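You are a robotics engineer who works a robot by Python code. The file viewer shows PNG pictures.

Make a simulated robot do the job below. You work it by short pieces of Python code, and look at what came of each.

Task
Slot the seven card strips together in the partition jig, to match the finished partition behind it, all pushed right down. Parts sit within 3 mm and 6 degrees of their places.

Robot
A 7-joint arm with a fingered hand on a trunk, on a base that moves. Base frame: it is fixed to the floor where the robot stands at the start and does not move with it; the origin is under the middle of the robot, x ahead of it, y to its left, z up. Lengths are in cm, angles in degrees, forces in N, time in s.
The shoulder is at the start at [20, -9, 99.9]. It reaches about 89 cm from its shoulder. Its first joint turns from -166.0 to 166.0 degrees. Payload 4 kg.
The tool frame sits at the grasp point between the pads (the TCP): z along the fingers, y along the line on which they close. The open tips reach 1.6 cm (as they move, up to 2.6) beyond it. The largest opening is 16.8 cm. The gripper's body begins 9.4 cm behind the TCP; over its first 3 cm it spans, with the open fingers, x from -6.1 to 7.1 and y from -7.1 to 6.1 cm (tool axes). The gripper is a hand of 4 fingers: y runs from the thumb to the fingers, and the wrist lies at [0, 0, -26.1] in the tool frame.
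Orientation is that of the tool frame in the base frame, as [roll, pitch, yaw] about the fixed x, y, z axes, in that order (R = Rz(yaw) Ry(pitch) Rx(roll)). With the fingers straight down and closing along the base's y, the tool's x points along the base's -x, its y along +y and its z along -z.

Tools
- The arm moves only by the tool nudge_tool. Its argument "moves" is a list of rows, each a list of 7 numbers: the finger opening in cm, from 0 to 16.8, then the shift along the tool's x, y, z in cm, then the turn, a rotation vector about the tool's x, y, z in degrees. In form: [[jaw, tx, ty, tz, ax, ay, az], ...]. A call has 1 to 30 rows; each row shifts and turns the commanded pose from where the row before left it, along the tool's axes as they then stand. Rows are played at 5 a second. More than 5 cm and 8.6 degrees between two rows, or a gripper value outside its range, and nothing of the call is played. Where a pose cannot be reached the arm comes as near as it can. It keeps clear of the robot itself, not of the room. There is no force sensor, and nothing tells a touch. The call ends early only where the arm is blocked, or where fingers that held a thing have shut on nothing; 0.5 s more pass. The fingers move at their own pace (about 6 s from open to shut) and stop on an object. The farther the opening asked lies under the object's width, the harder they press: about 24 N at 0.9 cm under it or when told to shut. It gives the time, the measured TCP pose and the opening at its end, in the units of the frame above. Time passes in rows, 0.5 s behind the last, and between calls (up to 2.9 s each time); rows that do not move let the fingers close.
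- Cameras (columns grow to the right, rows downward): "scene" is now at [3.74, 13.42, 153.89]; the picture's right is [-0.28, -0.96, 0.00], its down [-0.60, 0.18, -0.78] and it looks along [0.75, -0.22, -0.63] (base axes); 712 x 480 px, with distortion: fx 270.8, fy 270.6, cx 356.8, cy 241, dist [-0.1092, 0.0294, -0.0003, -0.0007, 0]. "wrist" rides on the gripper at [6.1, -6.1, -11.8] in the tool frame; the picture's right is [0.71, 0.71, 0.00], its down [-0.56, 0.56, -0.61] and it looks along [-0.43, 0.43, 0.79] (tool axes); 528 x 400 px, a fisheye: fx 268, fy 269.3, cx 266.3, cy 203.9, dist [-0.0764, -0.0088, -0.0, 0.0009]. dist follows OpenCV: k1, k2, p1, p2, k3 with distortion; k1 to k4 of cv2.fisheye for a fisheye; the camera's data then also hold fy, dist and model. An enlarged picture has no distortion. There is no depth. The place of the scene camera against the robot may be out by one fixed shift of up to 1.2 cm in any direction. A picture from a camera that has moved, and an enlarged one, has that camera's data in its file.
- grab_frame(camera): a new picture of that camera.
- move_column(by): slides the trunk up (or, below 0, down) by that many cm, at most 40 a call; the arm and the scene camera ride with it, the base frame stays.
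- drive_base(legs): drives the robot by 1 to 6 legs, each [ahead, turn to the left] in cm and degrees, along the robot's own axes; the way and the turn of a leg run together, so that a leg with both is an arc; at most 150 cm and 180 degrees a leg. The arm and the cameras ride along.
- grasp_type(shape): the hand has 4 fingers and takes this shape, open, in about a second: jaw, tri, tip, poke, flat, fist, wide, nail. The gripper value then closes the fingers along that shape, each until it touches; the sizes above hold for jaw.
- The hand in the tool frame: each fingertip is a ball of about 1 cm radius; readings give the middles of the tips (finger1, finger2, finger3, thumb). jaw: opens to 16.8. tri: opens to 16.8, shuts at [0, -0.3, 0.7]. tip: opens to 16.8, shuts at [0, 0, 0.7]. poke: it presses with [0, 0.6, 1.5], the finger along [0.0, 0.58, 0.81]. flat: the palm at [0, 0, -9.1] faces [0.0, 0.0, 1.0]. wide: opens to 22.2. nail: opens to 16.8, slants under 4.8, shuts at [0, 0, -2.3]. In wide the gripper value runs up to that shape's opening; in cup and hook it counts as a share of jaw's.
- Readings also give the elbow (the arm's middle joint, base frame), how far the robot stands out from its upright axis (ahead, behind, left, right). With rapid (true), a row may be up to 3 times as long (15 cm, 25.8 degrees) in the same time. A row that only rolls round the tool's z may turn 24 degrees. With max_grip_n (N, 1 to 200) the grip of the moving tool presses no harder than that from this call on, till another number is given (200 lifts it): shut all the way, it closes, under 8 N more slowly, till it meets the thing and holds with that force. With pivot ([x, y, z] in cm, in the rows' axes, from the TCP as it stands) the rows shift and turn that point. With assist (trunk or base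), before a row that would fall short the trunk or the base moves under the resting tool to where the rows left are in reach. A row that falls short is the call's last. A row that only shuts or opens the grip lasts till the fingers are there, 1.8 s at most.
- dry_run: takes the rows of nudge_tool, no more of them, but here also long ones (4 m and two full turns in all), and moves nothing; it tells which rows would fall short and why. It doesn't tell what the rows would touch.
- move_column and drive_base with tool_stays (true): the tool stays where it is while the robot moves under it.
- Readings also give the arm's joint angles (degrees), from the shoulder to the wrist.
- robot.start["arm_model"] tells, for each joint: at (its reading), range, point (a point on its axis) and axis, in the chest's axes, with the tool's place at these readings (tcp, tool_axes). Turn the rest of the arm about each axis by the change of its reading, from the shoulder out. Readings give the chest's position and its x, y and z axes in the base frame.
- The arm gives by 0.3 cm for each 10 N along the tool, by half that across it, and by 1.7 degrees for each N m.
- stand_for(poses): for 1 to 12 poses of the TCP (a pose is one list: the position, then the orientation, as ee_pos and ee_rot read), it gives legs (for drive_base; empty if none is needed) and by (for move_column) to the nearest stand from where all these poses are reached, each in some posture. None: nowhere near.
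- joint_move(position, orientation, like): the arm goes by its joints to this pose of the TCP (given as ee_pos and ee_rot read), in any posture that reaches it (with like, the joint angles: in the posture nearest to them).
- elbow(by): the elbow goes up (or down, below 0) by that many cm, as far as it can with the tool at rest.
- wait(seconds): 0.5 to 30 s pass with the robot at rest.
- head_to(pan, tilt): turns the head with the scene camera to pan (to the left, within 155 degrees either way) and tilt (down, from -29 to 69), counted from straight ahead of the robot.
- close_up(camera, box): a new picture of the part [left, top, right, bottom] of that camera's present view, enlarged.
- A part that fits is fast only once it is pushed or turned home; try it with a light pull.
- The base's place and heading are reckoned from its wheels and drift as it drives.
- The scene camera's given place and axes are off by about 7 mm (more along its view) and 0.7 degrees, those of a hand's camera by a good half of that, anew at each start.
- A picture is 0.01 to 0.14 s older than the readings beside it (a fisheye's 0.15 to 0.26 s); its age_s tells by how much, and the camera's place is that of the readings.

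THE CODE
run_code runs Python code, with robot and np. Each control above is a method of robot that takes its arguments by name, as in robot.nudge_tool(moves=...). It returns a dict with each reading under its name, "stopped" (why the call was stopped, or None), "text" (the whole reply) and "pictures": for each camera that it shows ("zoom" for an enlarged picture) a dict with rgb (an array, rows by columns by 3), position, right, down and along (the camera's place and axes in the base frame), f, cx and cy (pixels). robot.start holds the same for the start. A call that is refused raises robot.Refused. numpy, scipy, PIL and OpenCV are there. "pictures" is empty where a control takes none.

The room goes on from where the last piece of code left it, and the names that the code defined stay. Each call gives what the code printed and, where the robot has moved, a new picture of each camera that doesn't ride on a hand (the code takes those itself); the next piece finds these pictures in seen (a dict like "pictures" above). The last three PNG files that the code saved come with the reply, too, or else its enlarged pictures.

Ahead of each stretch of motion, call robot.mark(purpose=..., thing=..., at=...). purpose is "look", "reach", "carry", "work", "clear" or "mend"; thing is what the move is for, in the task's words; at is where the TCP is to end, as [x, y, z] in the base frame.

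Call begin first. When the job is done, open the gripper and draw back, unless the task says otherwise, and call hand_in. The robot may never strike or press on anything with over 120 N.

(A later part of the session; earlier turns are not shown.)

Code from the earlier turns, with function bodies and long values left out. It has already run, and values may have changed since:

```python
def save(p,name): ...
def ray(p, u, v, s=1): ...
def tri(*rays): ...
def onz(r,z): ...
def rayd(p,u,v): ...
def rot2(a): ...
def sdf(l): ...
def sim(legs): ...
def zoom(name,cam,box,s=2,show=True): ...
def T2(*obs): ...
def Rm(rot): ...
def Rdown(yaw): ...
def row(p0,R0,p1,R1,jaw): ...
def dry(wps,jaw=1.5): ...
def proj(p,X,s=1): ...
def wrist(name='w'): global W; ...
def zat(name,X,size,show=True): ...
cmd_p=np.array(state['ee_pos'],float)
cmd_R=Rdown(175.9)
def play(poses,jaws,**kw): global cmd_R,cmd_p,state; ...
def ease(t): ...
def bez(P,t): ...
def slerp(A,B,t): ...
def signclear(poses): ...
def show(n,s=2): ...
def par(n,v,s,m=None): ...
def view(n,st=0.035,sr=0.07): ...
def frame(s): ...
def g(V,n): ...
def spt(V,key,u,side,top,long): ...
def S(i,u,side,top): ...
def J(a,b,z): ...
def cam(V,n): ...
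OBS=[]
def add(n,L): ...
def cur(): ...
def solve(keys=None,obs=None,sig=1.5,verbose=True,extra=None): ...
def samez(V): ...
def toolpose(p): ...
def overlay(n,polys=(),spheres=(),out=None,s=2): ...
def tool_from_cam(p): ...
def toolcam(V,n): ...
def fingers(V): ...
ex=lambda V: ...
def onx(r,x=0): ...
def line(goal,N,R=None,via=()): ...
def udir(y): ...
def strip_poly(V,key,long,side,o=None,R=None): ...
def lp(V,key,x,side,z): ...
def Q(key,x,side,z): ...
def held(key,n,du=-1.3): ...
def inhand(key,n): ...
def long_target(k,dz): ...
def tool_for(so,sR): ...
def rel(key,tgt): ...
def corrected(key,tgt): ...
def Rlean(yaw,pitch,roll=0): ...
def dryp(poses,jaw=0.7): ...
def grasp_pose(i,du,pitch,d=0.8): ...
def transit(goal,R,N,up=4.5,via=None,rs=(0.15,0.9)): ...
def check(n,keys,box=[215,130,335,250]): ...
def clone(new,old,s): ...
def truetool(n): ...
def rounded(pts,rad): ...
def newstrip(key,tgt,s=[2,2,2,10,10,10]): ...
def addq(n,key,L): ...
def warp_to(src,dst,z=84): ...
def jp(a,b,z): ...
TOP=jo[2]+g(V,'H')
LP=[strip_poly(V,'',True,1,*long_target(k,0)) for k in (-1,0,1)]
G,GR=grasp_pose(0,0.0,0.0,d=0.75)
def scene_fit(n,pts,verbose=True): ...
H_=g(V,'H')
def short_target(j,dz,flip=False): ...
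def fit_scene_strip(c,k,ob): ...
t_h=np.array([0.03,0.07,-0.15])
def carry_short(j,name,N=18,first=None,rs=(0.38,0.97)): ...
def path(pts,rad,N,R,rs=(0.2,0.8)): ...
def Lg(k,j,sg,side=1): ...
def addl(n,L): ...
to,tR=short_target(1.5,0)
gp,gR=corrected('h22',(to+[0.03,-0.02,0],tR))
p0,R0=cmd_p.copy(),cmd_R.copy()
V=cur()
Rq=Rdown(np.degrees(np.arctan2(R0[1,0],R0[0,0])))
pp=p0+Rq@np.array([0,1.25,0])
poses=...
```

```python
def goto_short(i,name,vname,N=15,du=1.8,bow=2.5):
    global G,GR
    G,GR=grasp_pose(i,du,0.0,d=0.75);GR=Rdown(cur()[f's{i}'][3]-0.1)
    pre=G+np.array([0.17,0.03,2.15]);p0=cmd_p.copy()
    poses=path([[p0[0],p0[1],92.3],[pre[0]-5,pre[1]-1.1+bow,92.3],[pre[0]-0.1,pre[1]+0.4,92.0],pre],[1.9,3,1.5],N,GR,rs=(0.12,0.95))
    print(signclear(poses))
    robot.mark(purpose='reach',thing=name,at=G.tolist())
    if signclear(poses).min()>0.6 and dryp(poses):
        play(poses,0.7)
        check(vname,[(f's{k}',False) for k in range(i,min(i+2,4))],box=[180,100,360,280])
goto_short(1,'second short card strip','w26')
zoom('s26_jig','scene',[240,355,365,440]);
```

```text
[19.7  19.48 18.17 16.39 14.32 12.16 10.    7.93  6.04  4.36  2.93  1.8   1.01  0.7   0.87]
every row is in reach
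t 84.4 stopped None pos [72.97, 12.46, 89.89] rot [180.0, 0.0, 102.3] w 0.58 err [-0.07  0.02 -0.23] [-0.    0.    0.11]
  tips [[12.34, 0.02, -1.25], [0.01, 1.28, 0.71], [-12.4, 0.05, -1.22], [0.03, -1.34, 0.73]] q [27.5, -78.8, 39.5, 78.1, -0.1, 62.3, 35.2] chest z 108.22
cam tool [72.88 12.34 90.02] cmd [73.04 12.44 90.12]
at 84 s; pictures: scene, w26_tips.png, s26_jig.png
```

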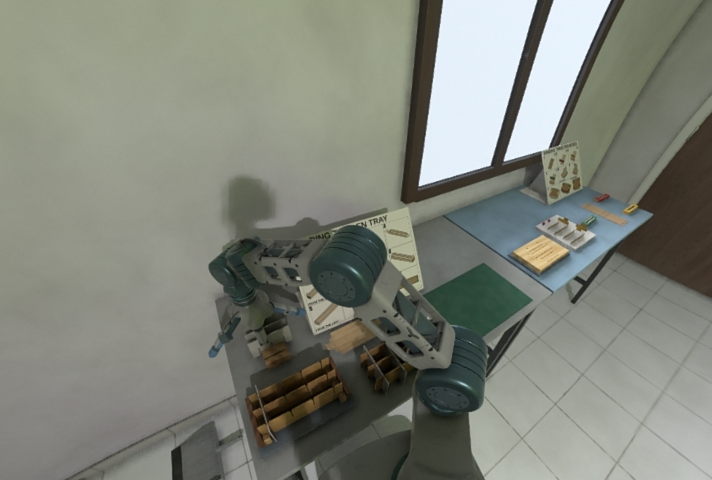

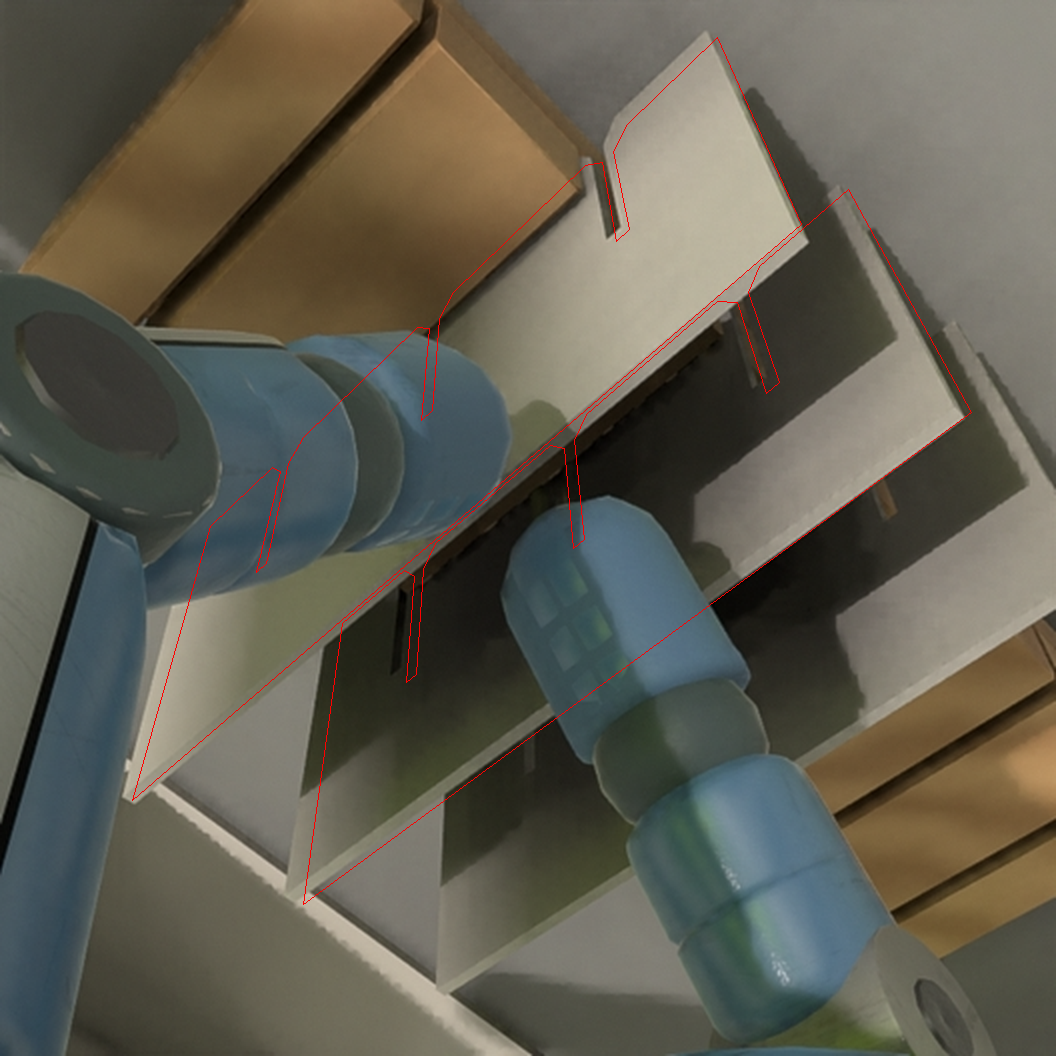

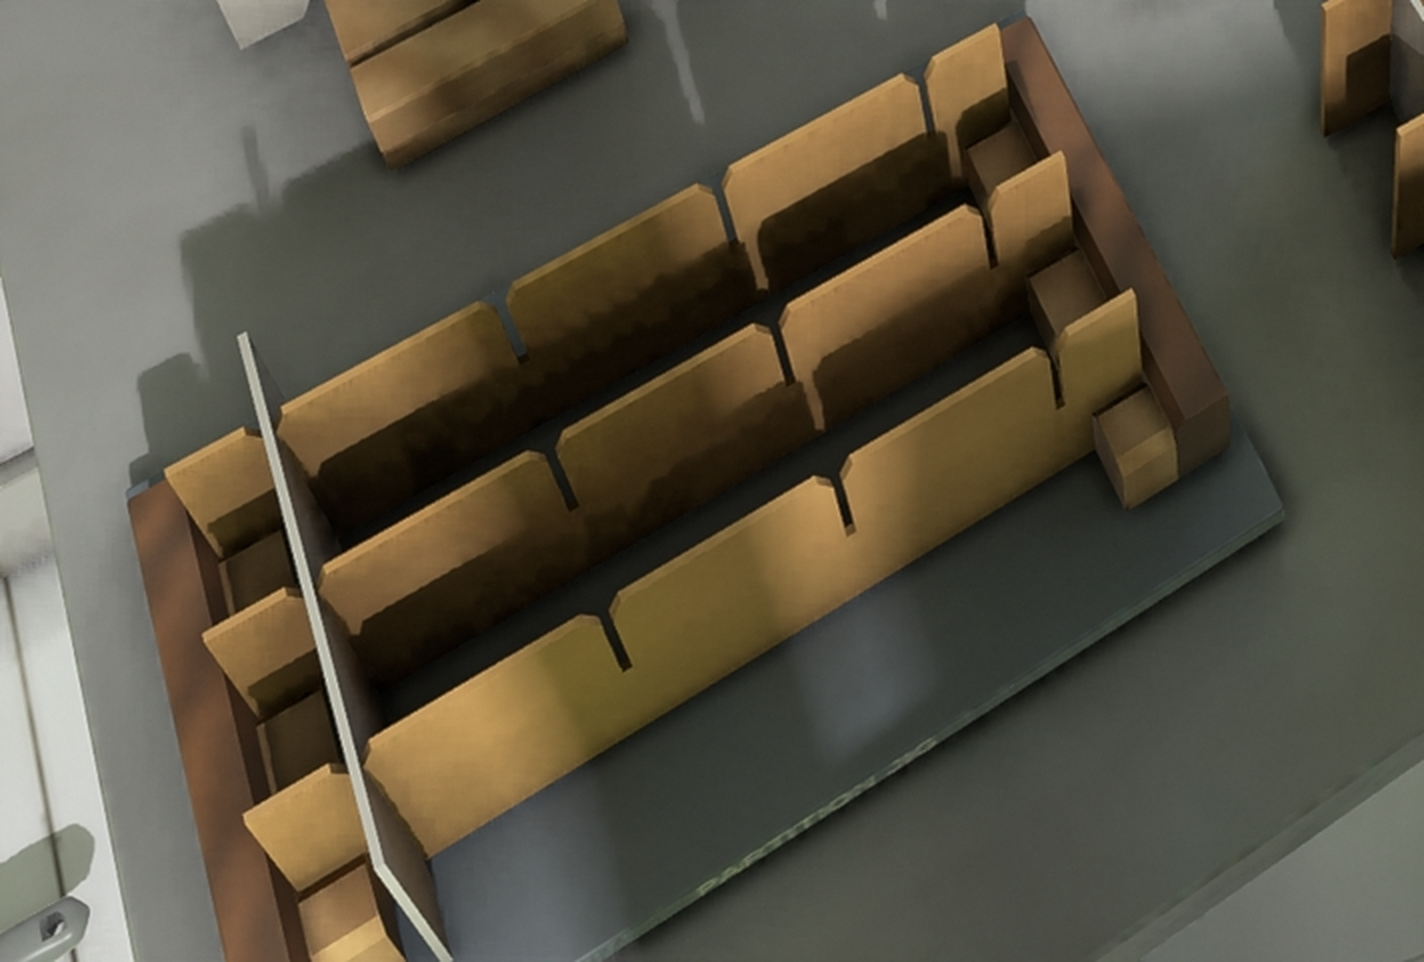

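```python
def grip_short(i,vname,pts,npts=()):
    global t_h
    n0=len(OBS);key=f's{i}b';clone(key,f's{i}',[0.3,0.1,0.02,0.5,3,0.1])
    addq(vname+'_tips',key,pts);add(vname+'_tips',list(npts))
    def pin(V):  # the foot stays in its rack slot
        return (lp(V,key,0,0,-5.8)-lp(V,f's{i}',0,0,-5.8))/0.02
    solve(keys=['v'+vname,key],obs=OBS[n0:],extra=pin)
    t,_=inhand(key,vname+'_tips')
    d=cmd_R@np.array([t[0]+1.8,t[1]-0.08,t[2]+0.0]);print('shift',d)
    if abs(d[0])>0.4 or abs(d[1])>0.4 or not -2.3<d[2]<-1.6: return False
    goal=cmd_p+d;ps=line(goal,5,via=[goal+[0,0,1.7]])
    play(ps+[ps[-1]]*2,[0.7]*6+[0]);return True
def hover_pics(n):
    zoom(n+'_a','wrist',[205,75,365,235]);zoom(n+'_c','wrist',[180,150,310,280]);zoom(n+'_j','wrist',[135,15,285,165]);view(n,0.15,0.1)
if grip_short(1,'w26',[('Ls/2',1,'0',(809,242)),('Ls/2',-1,'-H',(707,30)),('-Ls/2',1,'0',(135,804))],[(S(2,'L',1,1),(966,417)),(S(2,'R',1,1),(299,898)),(S(2,'L',-1,0),(839,185)),(S(3,'R',1,1),(446,993))]):
    _,R_h=inhand('h22','w22_a');t_h=np.array([-1.9,0.12,-0.33])
    carry_short(0.5,'second short card strip',N=20,rs=(0.38,1.0),first=[cmd_p+[-0.1,0.4,96.9-cmd_p[2]]])
    hover_pics('w27')
```

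```text
vw26 [-0.022, 0.059, 0.027, -0.104, -0.008, 0.225] +- [0.03 0.03 0.03 0.08 0.07 0.11]
s1b [73.506, 10.7, 88.107, 101.899, 1.666, 0.038] +- [0.02 0.01 0.01 0.16 0.21 0.09]
rms 2.138619316808092
  big w26_tips [299. 898.] [-0.04  5.34]
  big w26_tips [446. 993.] [4.93 1.4 ]
in hand [-1.8   0.24  1.95] [ 1.83 -0.02  0.5 ]
shift [ 0.16  0.03 -1.95]
t 86.8 stopped None pos [73.14, 12.39, 88.08] rot [180.0, 0.1, 102.3] w 0.0 err [-0.06 -0.08 -0.09] [-0.1  -0.02  0.11]
  tips [[11.4, -0.06, -0.5], [-0.03, 0.68, 0.57], [-11.33, -0.04, -0.58], [-0.08, -0.74, 0.64]] q [27.5, -78.7, 41.4, 78.7, 0.0, 59.9, 34.9] chest z 108.21
in hand [-0.09  0.12 -0.48] [ 1.31 -0.37  0.12]
sign 0.5851410563900477
every row is in reach
t 91.3 stopped None pos [53.85, 8.38, 95.14] rot [178.7, -0.7, -169.5] w 0.0 err [-0.14 -0.07 -0.12] [-0.07  0.33 -0.02]
  tips [[9.8, 0.07, 0.52], [-0.03, 0.68, 0.57], [-9.74, -0.04, 0.51], [-0.08, -0.74, 0.64]] q [38.3, -107.2, 12.5, 109.3, -2.4, 57.5, -33.6] chest z 108.34
at 91 s; pictures: scene, w27_a.png, w27_c.png, w27_j.png
```

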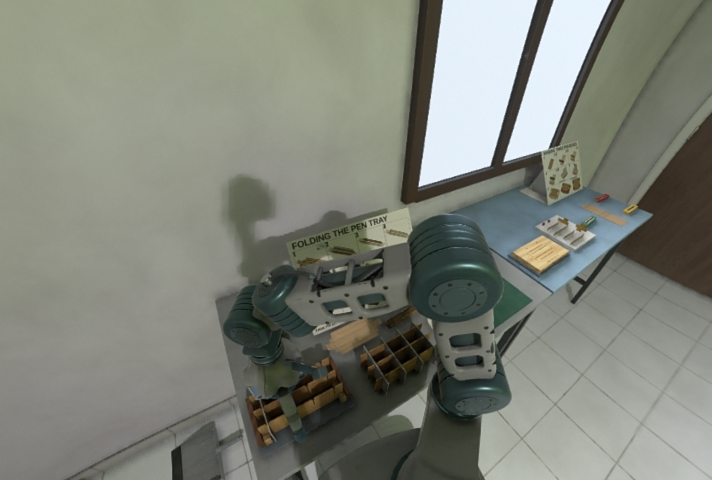

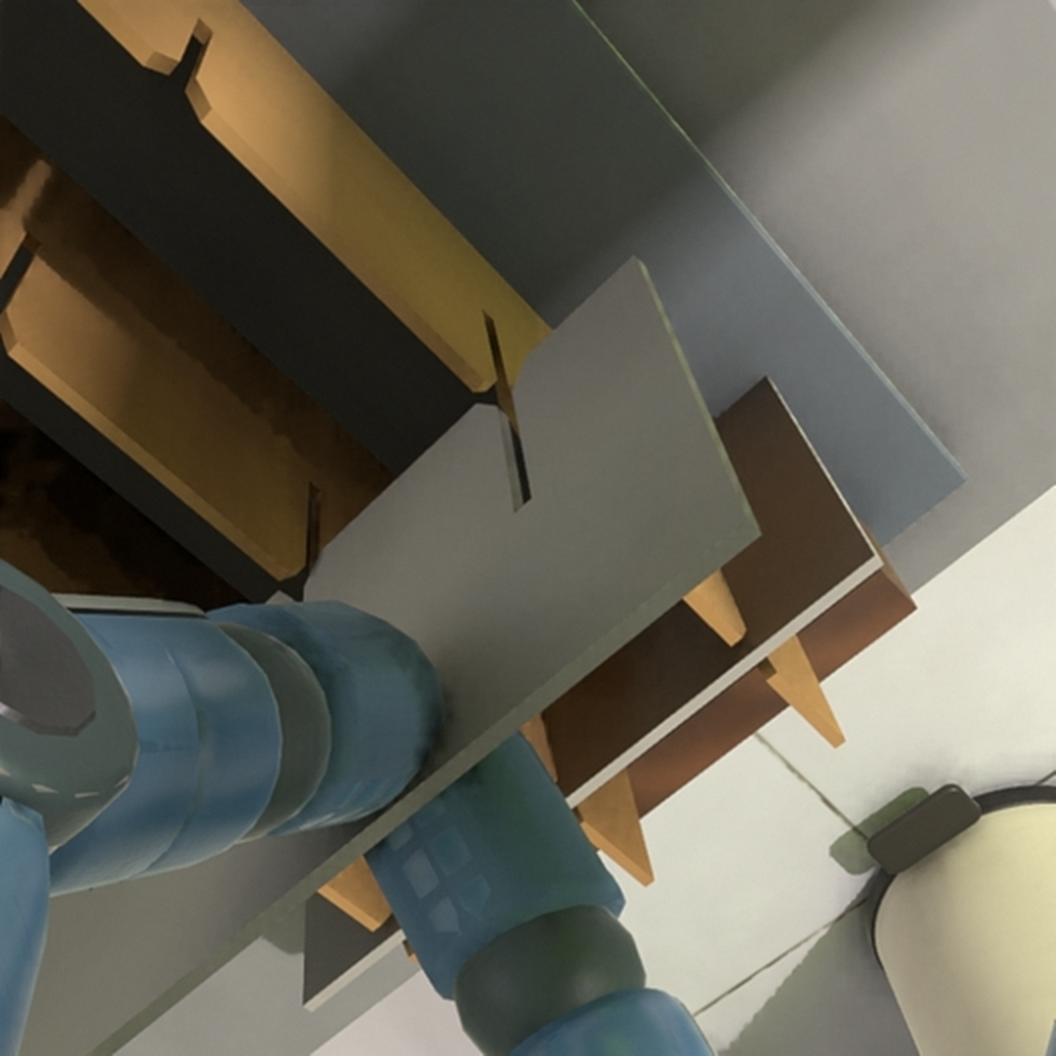

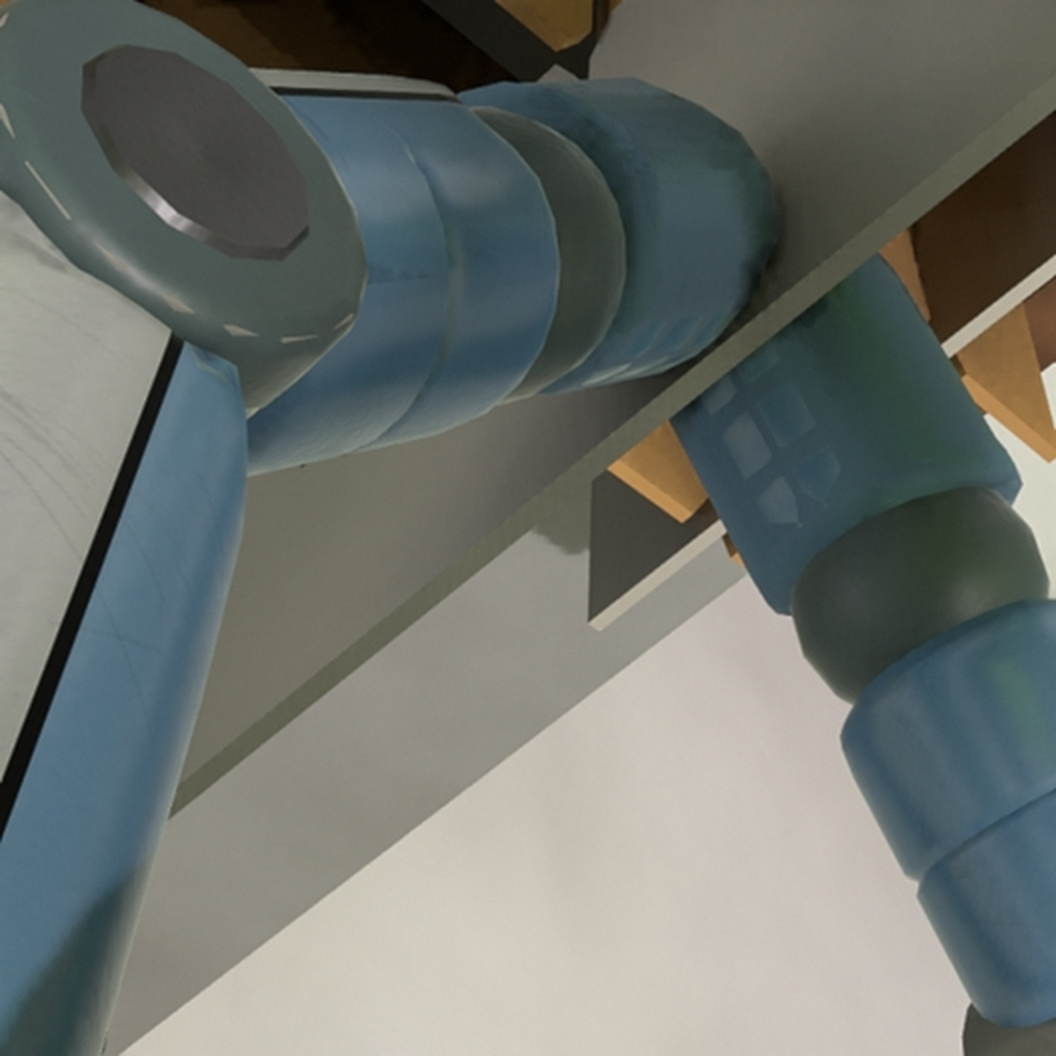

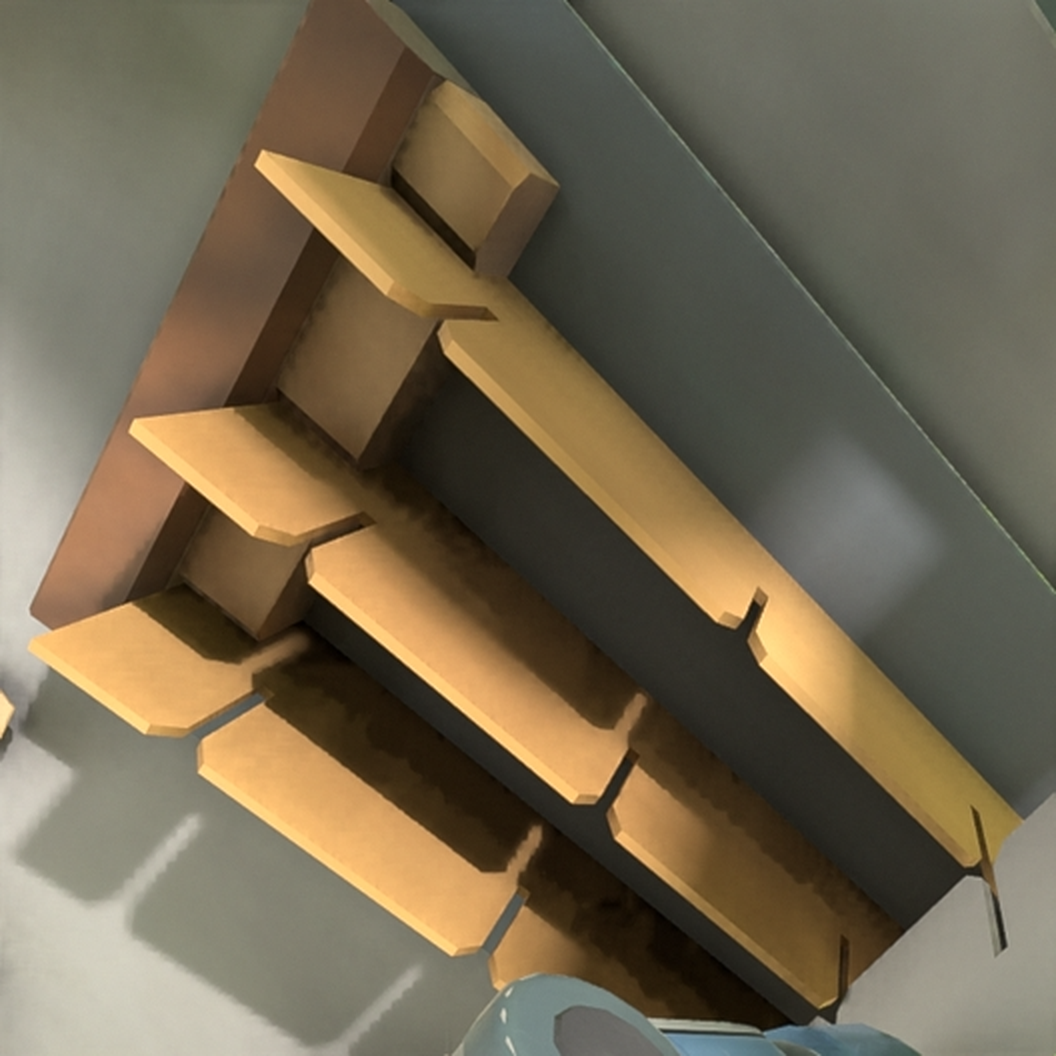

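```python
def lines(key,L):
    # L: (picture, (x1,side,z1), (x2,side,z2), pixel on that edge)
    def f(V):
        r=[]
        for n,a,b,uv in L:
            q=proj(cam(V,n),[lp(V,key,*a),lp(V,key,*b)],2);d=q[1]-q[0];d/=np.linalg.norm(d);e=np.array(uv)-q[0]
            r.append((d[0]*e[1]-d[1]*e[0])/1.5)
        return np.array(r)
    return f
TOPE=((5,1,0),(-5,1,0))
n0=len(OBS)
newstrip('h27',short_target(0.5,H_+0.8));newstrip('g1',short_target(1.5,0),[0.3,0.1,0.5,0.5,1,3])
addq('w27_a','h27',[('Ls/2',-1,'-H',(635,255)),('Ls/2',1,'0',(761,536)),('ps+mo',-1,'-H',(526,358)),('ps-mo',-1,'-H',(476,403)),('ps+w',-1,'-H+sd',(532,498)),('ps-w',-1,'-H+sd',(515,513)),('mo',-1,'-H',(322,550)),('-mo',-1,'-H',(278,591))])
addq('w27_a','g1',[('Ls/2',-1,'-H',(766,376)),('Ls/2',-1,'0',(876,554)),('Ls/2',1,'0',(884,563)),('-Ls/2',-1,'0',(303,1004)),('-Ls/2',1,'0',(310,1010))])
addl('w27_a',[(-1,-.5,-1,(143,66)),(-1,-.5,1,(201,122)),(-1,.5,-1,(473,391)),(0,-.5,1,(9,356)),(0,.5,-1,(279,581)),(-1,None,1,(836,748)),(0,None,1,(646,886)),(-1,1.5,-1,(731,646))])
addl('w27_j',[(-1,None,-1,(254,165)),(0,None,-1,(129,432)),(1,None,-1,(28,650)),(-1,-1.5,-1,(386,296)),(-1,-1.5,1,(444,354)),(0,-1.5,-1,(253,536)),(0,-1.5,1,(308,585)),(1,-1.5,-1,(144,734)),(1,-1.5,1,(198,773)),(1,-.5,-1,(451,955))])
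add('w27_j',[(J('-ha','-bi','0'),(560,184))]);add('w27_a',[(J('-ha','bo','hs'),(917,607))])
solve(keys=['vw27','h27','g1','qn','qm','qf'],obs=OBS[n0:],extra=lines('h27',[('w27_c',*TOPE,(166,822)),('w27_c',*TOPE,(669,420)),('w27_c',*TOPE,(1055,107))]))
print('axes: near, right, up');rel('h27',short_target(.5,0));rel('g1',short_target(1.5,0));inhand('h27','w27_a');print(truetool('w27_a')[0],cmd_p)
```

```text
vw27 [0.127, -0.143, -0.135, 0.004, 0.003, -0.463] +- [0.03 0.03 0.02 0.06 0.07 0.05]
h27 [55.621, 8.706, 95.08, 190.246, 0.654, -1.493] +- [0.02 0.05 0.07 0.12 0.18 0.14]
g1 [54.695, 14.317, 87.841, 190.168, 0.055, 0.15] +- [0.02 0.03 0.05 0.19 0.28 0.23]
qn [0.005, 0.007] +- [0.02 0.02]
qm [0.021, 0.006] +- [0.02 0.02]
qf [0.032, 0.005] +- [0.02 0.02]
rms 0.7107479312776233
axes: near, right, up
top mid (left,near,up) [0.14 0.23 7.24] rot [ 0.65 -1.49 -0.14]
  bottom end 3.8 [0.32 0.3  7.35]
  bottom end -3.8 [0.32 0.32 7.15]
top mid (left,near,up) [0.04 0.02 0.01] rot [ 0.06  0.15 -0.22]
  bottom end 3.8 [ 0.02  0.01 -0.  ]
  bottom end -3.8 [0.02 0.04 0.02]
in hand [-1.72  0.11 -0.11] [ 1.95  0.86 -0.23]
[53.95  8.3  94.99] [53.99  8.45 95.26]
at 91 s; pictures: none, as the robot has not moved
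```

```python
def insert_short(key,j,name,h0):
    to,tR=short_target(j,0);gp,gR=corrected(key,(to+[0.02,0,0],tR));print(gp,cmd_p)
    poses=[(gp+[0,0,h],gR) for h in (h0,min(h0,7.25),6.95,6.55,6.0,5.3,4.6,4.0,3.5,3.1,2.6,1.9,1.2,0.6,0.1,-0.25)]
    if dryp(poses,0): play(poses,0)
def seat_pics(n,j):
    zoom(n+'_a','wrist',[165,55,375,275],show=False);view(n,0.15,0.3);show(n+'_a')
insert_short('h27',0.5,'second short card strip',7.3)
seat_pics('w28',0.5)
```

```text
[54.1   8.7  87.98] [53.99  8.45 95.26]
every row is in reach
t 94.7 stopped None pos [54.02, 8.78, 87.73] rot [177.8, 1.1, -169.5] w 0.0 err [-0.08  0.08  0.  ] [ 0.24  0.08 -0.14]
  tips [[9.8, -0.03, 0.53], [-0.03, 0.68, 0.57], [-9.74, -0.04, 0.51], [-0.01, -0.74, 0.56]] q [41.2, -110.6, 21.7, 113.2, -0.6, 42.8, -34.8] chest z 108.32
at 95 s; pictures: scene, w28_a.png
```

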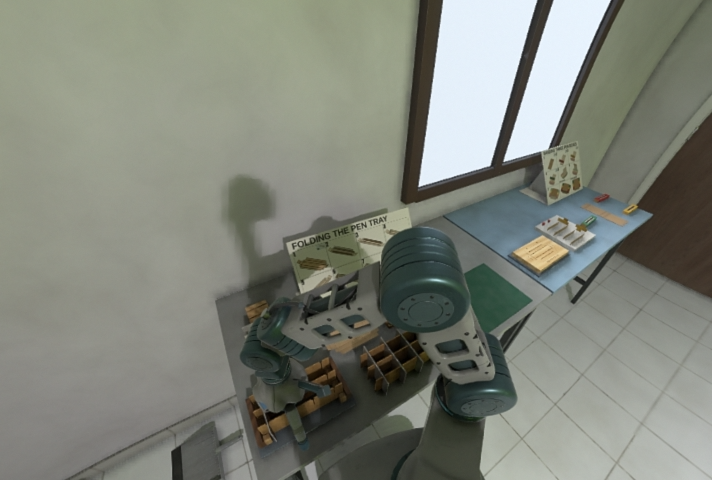

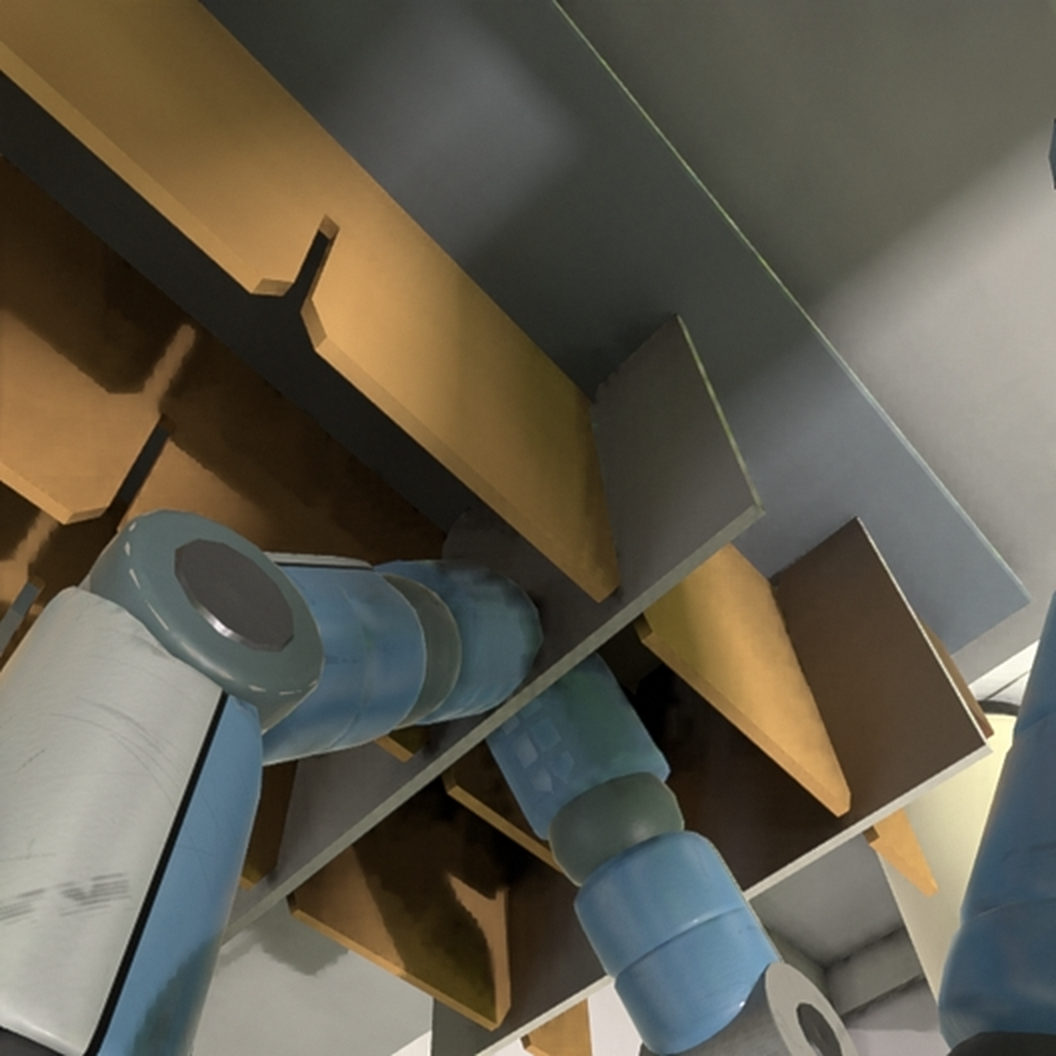

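```python
n0=len(OBS)
newstrip('g2',short_target(.5,0),[0.3,0.1,0.5,0.5,1,3])
addq('w28_a','g2',[('Ls/2',-1,'-H',(675,313)),('Ls/2',1,'0',(766,513)),('Ls/2',-1,'0',(755,502))])
addq('w28_a','g1',[('Ls/2',-1,'-H',(857,516)),('Ls/2',1,'0',(992,751))])
addl('w28_a',[(-1,-.5,-1,(251,293)),(-1,-.5,1,(315,350)),(-1,.5,-1,(600,603)),(-1,.5,1,(643,641)),(-1,1.5,-1,(839,817)),(0,-.5,-1,(62,524)),(0,.5,-1,(406,762)),(0,.5,1,(449,792)),(1,.5,1,(293,917)),(1,1.5,-1,(493,1031))])
solve(keys=['vw28','g2'],obs=OBS[n0:],extra=lines('g2',[('w28_a',*TOPE,(222,946)),('w28_a',*TOPE,(485,738))]))
rel('g2',short_target(.5,0));inhand('g2','w28_a');print(truetool('w28_a')[0],cmd_p)
```

```text
vw28 [0.07, -0.101, -0.031, -0.035, 0.017, -0.188] +- [0.02 0.02 0.02 0.07 0.06 0.08]
g2 [55.747, 8.947, 87.824, 190.391, 0.116, 0.082] +- [0.02 0.09 0.16 0.2  0.35 0.23]
rms 1.0147611560943492
top mid (left,near,up) [-0.03  0.02 -0.01] rot [ 0.12  0.08 -0.  ]
  bottom end 3.8 [-0.04  0.03 -0.02]
  bottom end -3.8 [-0.04  0.03 -0.01]
in hand [-1.7   0.08 -0.15] [ 2.18  0.92 -0.1 ]
[54.09  8.57 87.64] [54.1   8.7  87.73]
at 95 s; pictures: none, as the robot has not moved
```

```python
def release(name):
    robot.mark(purpose='clear',thing=name,at=cmd_p.tolist())
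    play([(cmd_p.copy(),cmd_R.copy())]*2,0.7)
release('second short card strip')
goto_short(2,'third short card strip','w29',N=17,bow=3.0)
zoom('s29_jig','scene',[240,355,365,440]);
```

```text
t 96.2 stopped None pos [54.08, 8.75, 87.46] rot [178.0, 0.9, -169.5] w 0.79 err [-0.02  0.05 -0.27] [ 0.    0.24 -0.15]
  tips [[12.23, 0.03, -1.14], [-0.05, 1.35, 0.6], [-12.31, -0.05, -1.13], [-0.01, -1.28, 0.77]] q [41.2, -110.6, 21.9, 113.3, -0.6, 42.6, -34.8] chest z 108.31
[12.69 12.69 11.7  10.58  9.64  8.72  7.83  6.99  6.26  5.64  5.1   4.22  3.02  1.89  1.12  0.8   0.73]
every row is in reach
t 100.1 stopped None pos [76.04, 13.19, 89.99] rot [-179.8, -0.1, 101.9] w 0.59 err [-0.12  0.09 -0.13] [ 0.06  0.22 -0.19]
  tips [[12.37, 0.03, -1.29], [-0.07, 1.28, 0.67], [-12.43, -0.04, -1.19], [-0.01, -1.28, 0.77]] q [22.7, -71.5, 43.1, 72.6, -0.2, 64.3, 33.0] chest z 108.39
cam tool [75.97 13.14 89.95] cmd [76.16 13.1  90.12]
at 100 s; pictures: scene, w29_tips.png, s29_jig.png
```

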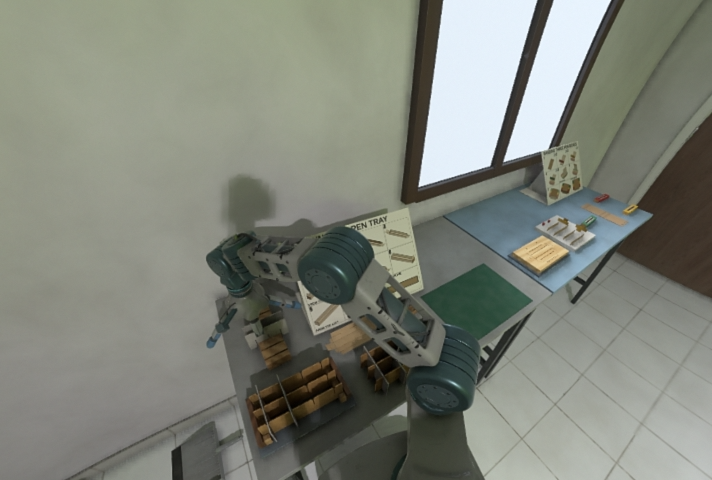

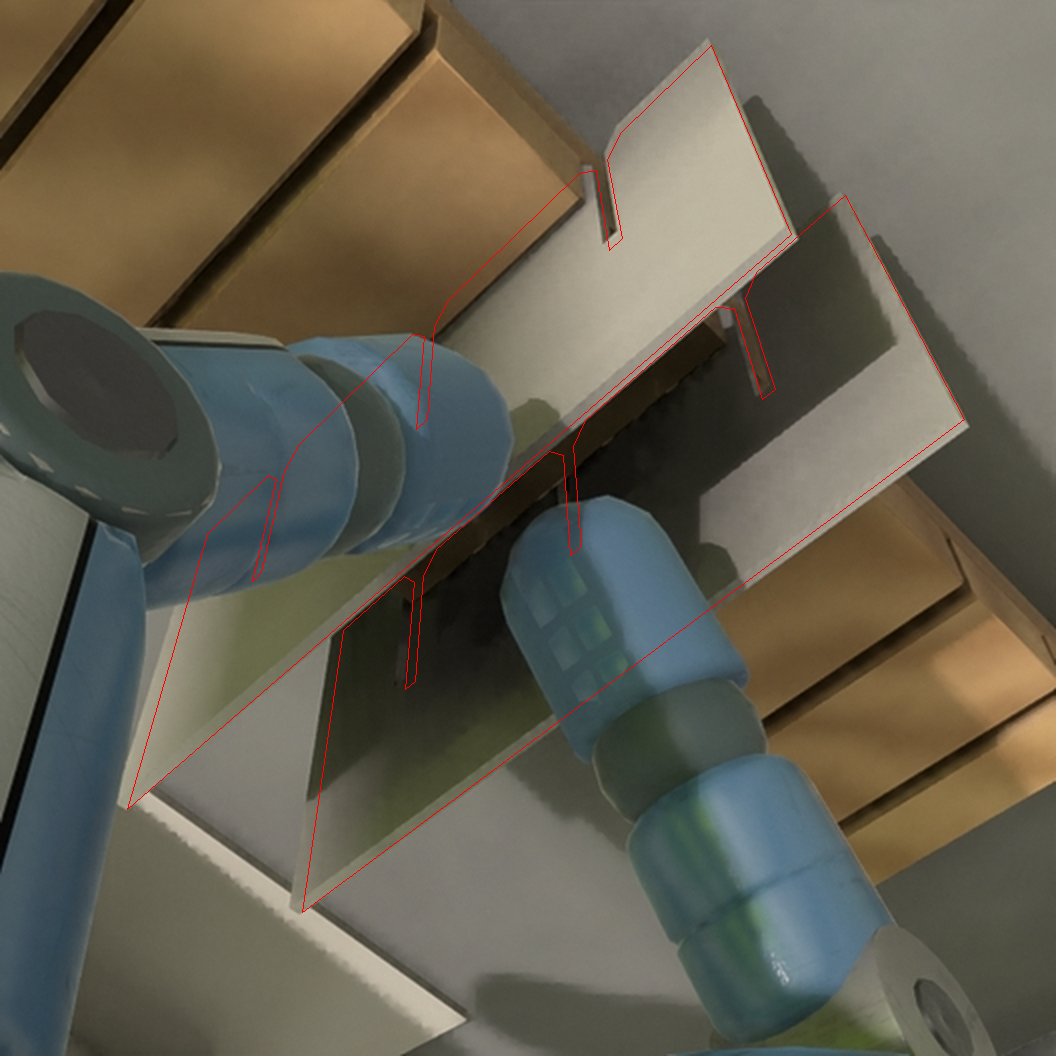

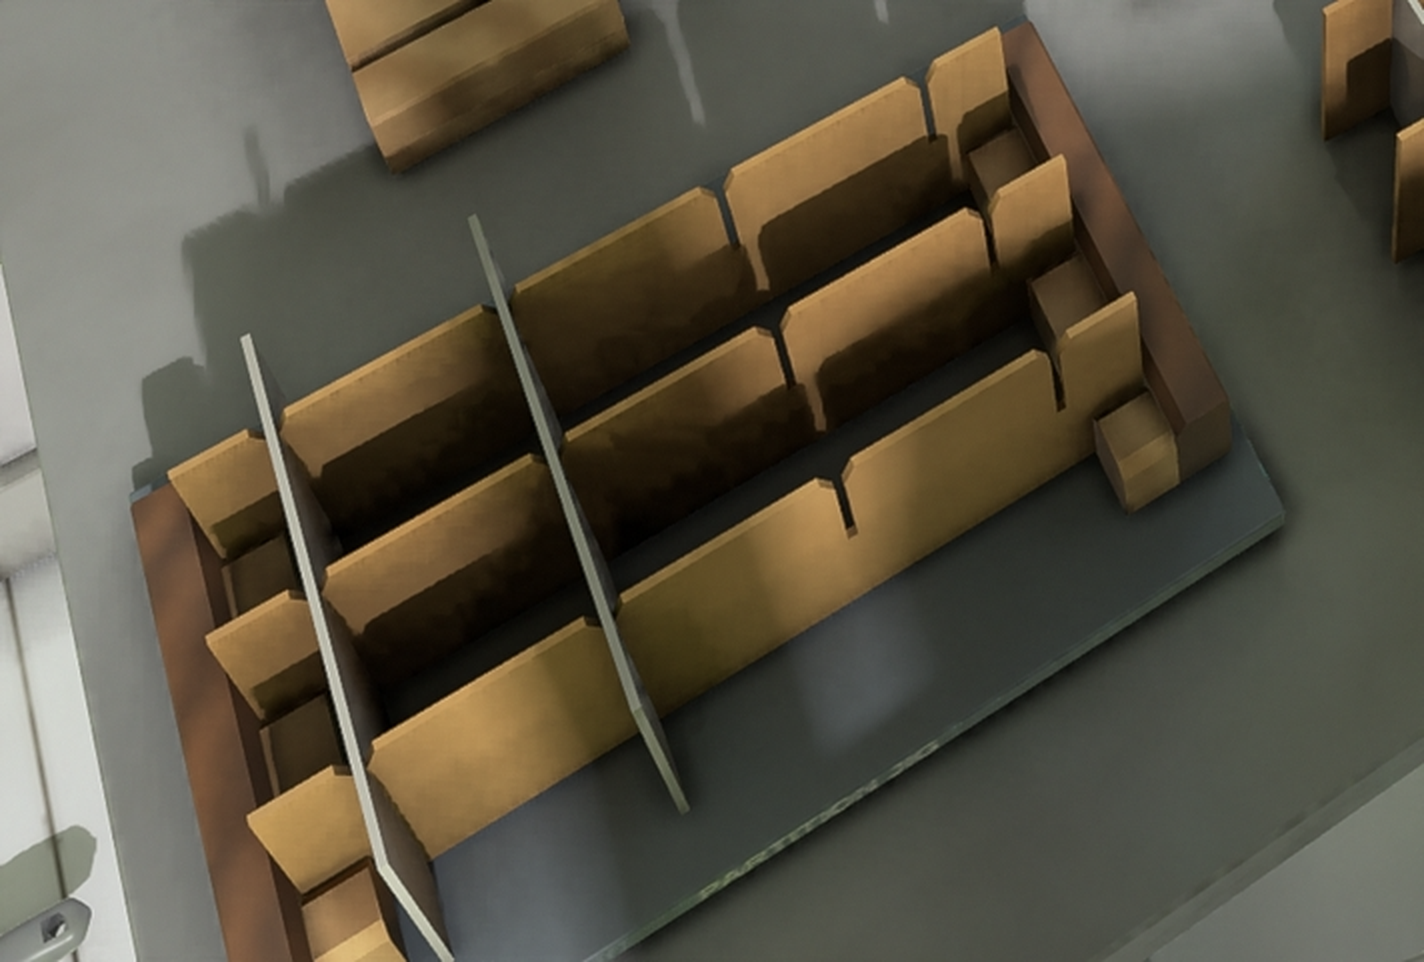

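```python
def carry_short(j,name,N=21):
    gp,gR=tool_for(*short_target(j,H_+0.7));gp=gp+[0.04,0.15,0.2];gR=Rm([0,0,0.3])@gR
    up=cmd_p+[-0.15,0.7,96.9-cmd_p[2]]
    pts=[up,up+[-7,-0.8,0],[gp[0],gp[1],96.9],gp]
    poses=path(pts,[1.8,3,1.3],N,gR,rs=(0.37,1.0))
    print('sign',signclear(poses).min())
    robot.mark(purpose='carry',thing=name,at=(gp-[0,0,H_+0.9]).tolist())
    if dryp(poses,0): play(poses,0)
if grip_short(2,'w29',[('Ls/2',1,'0',(799,240)),('Ls/2',-1,'-H',(708,37)),('-Ls/2',1,'0',(129,809))],[(S(3,'L',-1,0),(839,192)),(S(3,'R',-1,0),(330,635))]):
    t_h,R_h=inhand('h27','w27_a')
    carry_short(-0.5,'third short card strip')
    hover_pics('w30')
```

```text
vw29 [-0.04, 0.004, -0.042, 0.019, 0.033, 0.051] +- [0.04 0.03 0.04 0.07 0.07 0.07]
s2b [76.441, 11.378, 88.095, 101.905, 0.133, 0.099] +- [0.03 0.02 0.01 0.15 0.24 0.09]
rms 2.9833170255302996
  big w29_tips [330. 635.] [ 5.39 -7.08]
in hand [-1.84  0.14  1.8 ] [ 0.1  -0.13  0.01]
shift [ 0.06 -0.03 -1.8 ]
t 102.4 stopped None pos [76.14, 13.06, 88.24] rot [-179.9, -0.1, 101.9] w 0.0 err [-0.08 -0.01 -0.08] [ 0.08  0.12 -0.19]
  tips [[11.47, -0.02, -0.6], [0.02, 0.73, 0.63], [-11.58, -0.03, -0.59], [-0.04, -0.68, 0.47]] q [22.9, -71.6, 44.7, 73.4, -0.2, 61.9, 32.9] chest z 108.39
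in hand [-1.72  0.11 -0.11] [ 1.95  0.86 -0.23]
sign 0.7122872859132627
every row is in reach
t 107.1 stopped None pos [55.12, 3.42, 95.24] rot [178.2, 0.6, -169.6] w 0.0 err [ 0.04  0.1  -0.31] [-0.2   0.22 -0.05]
  tips [[9.77, -0.03, 0.44], [0.02, 0.73, 0.63], [-9.76, -0.05, 0.47], [-0.04, -0.68, 0.47]] q [41.8, -105.2, 5.3, 118.1, -1.3, 54.8, -40.0] chest z 108.3
at 107 s; pictures: scene, w30_a.png, w30_c.png, w30_j.png
```

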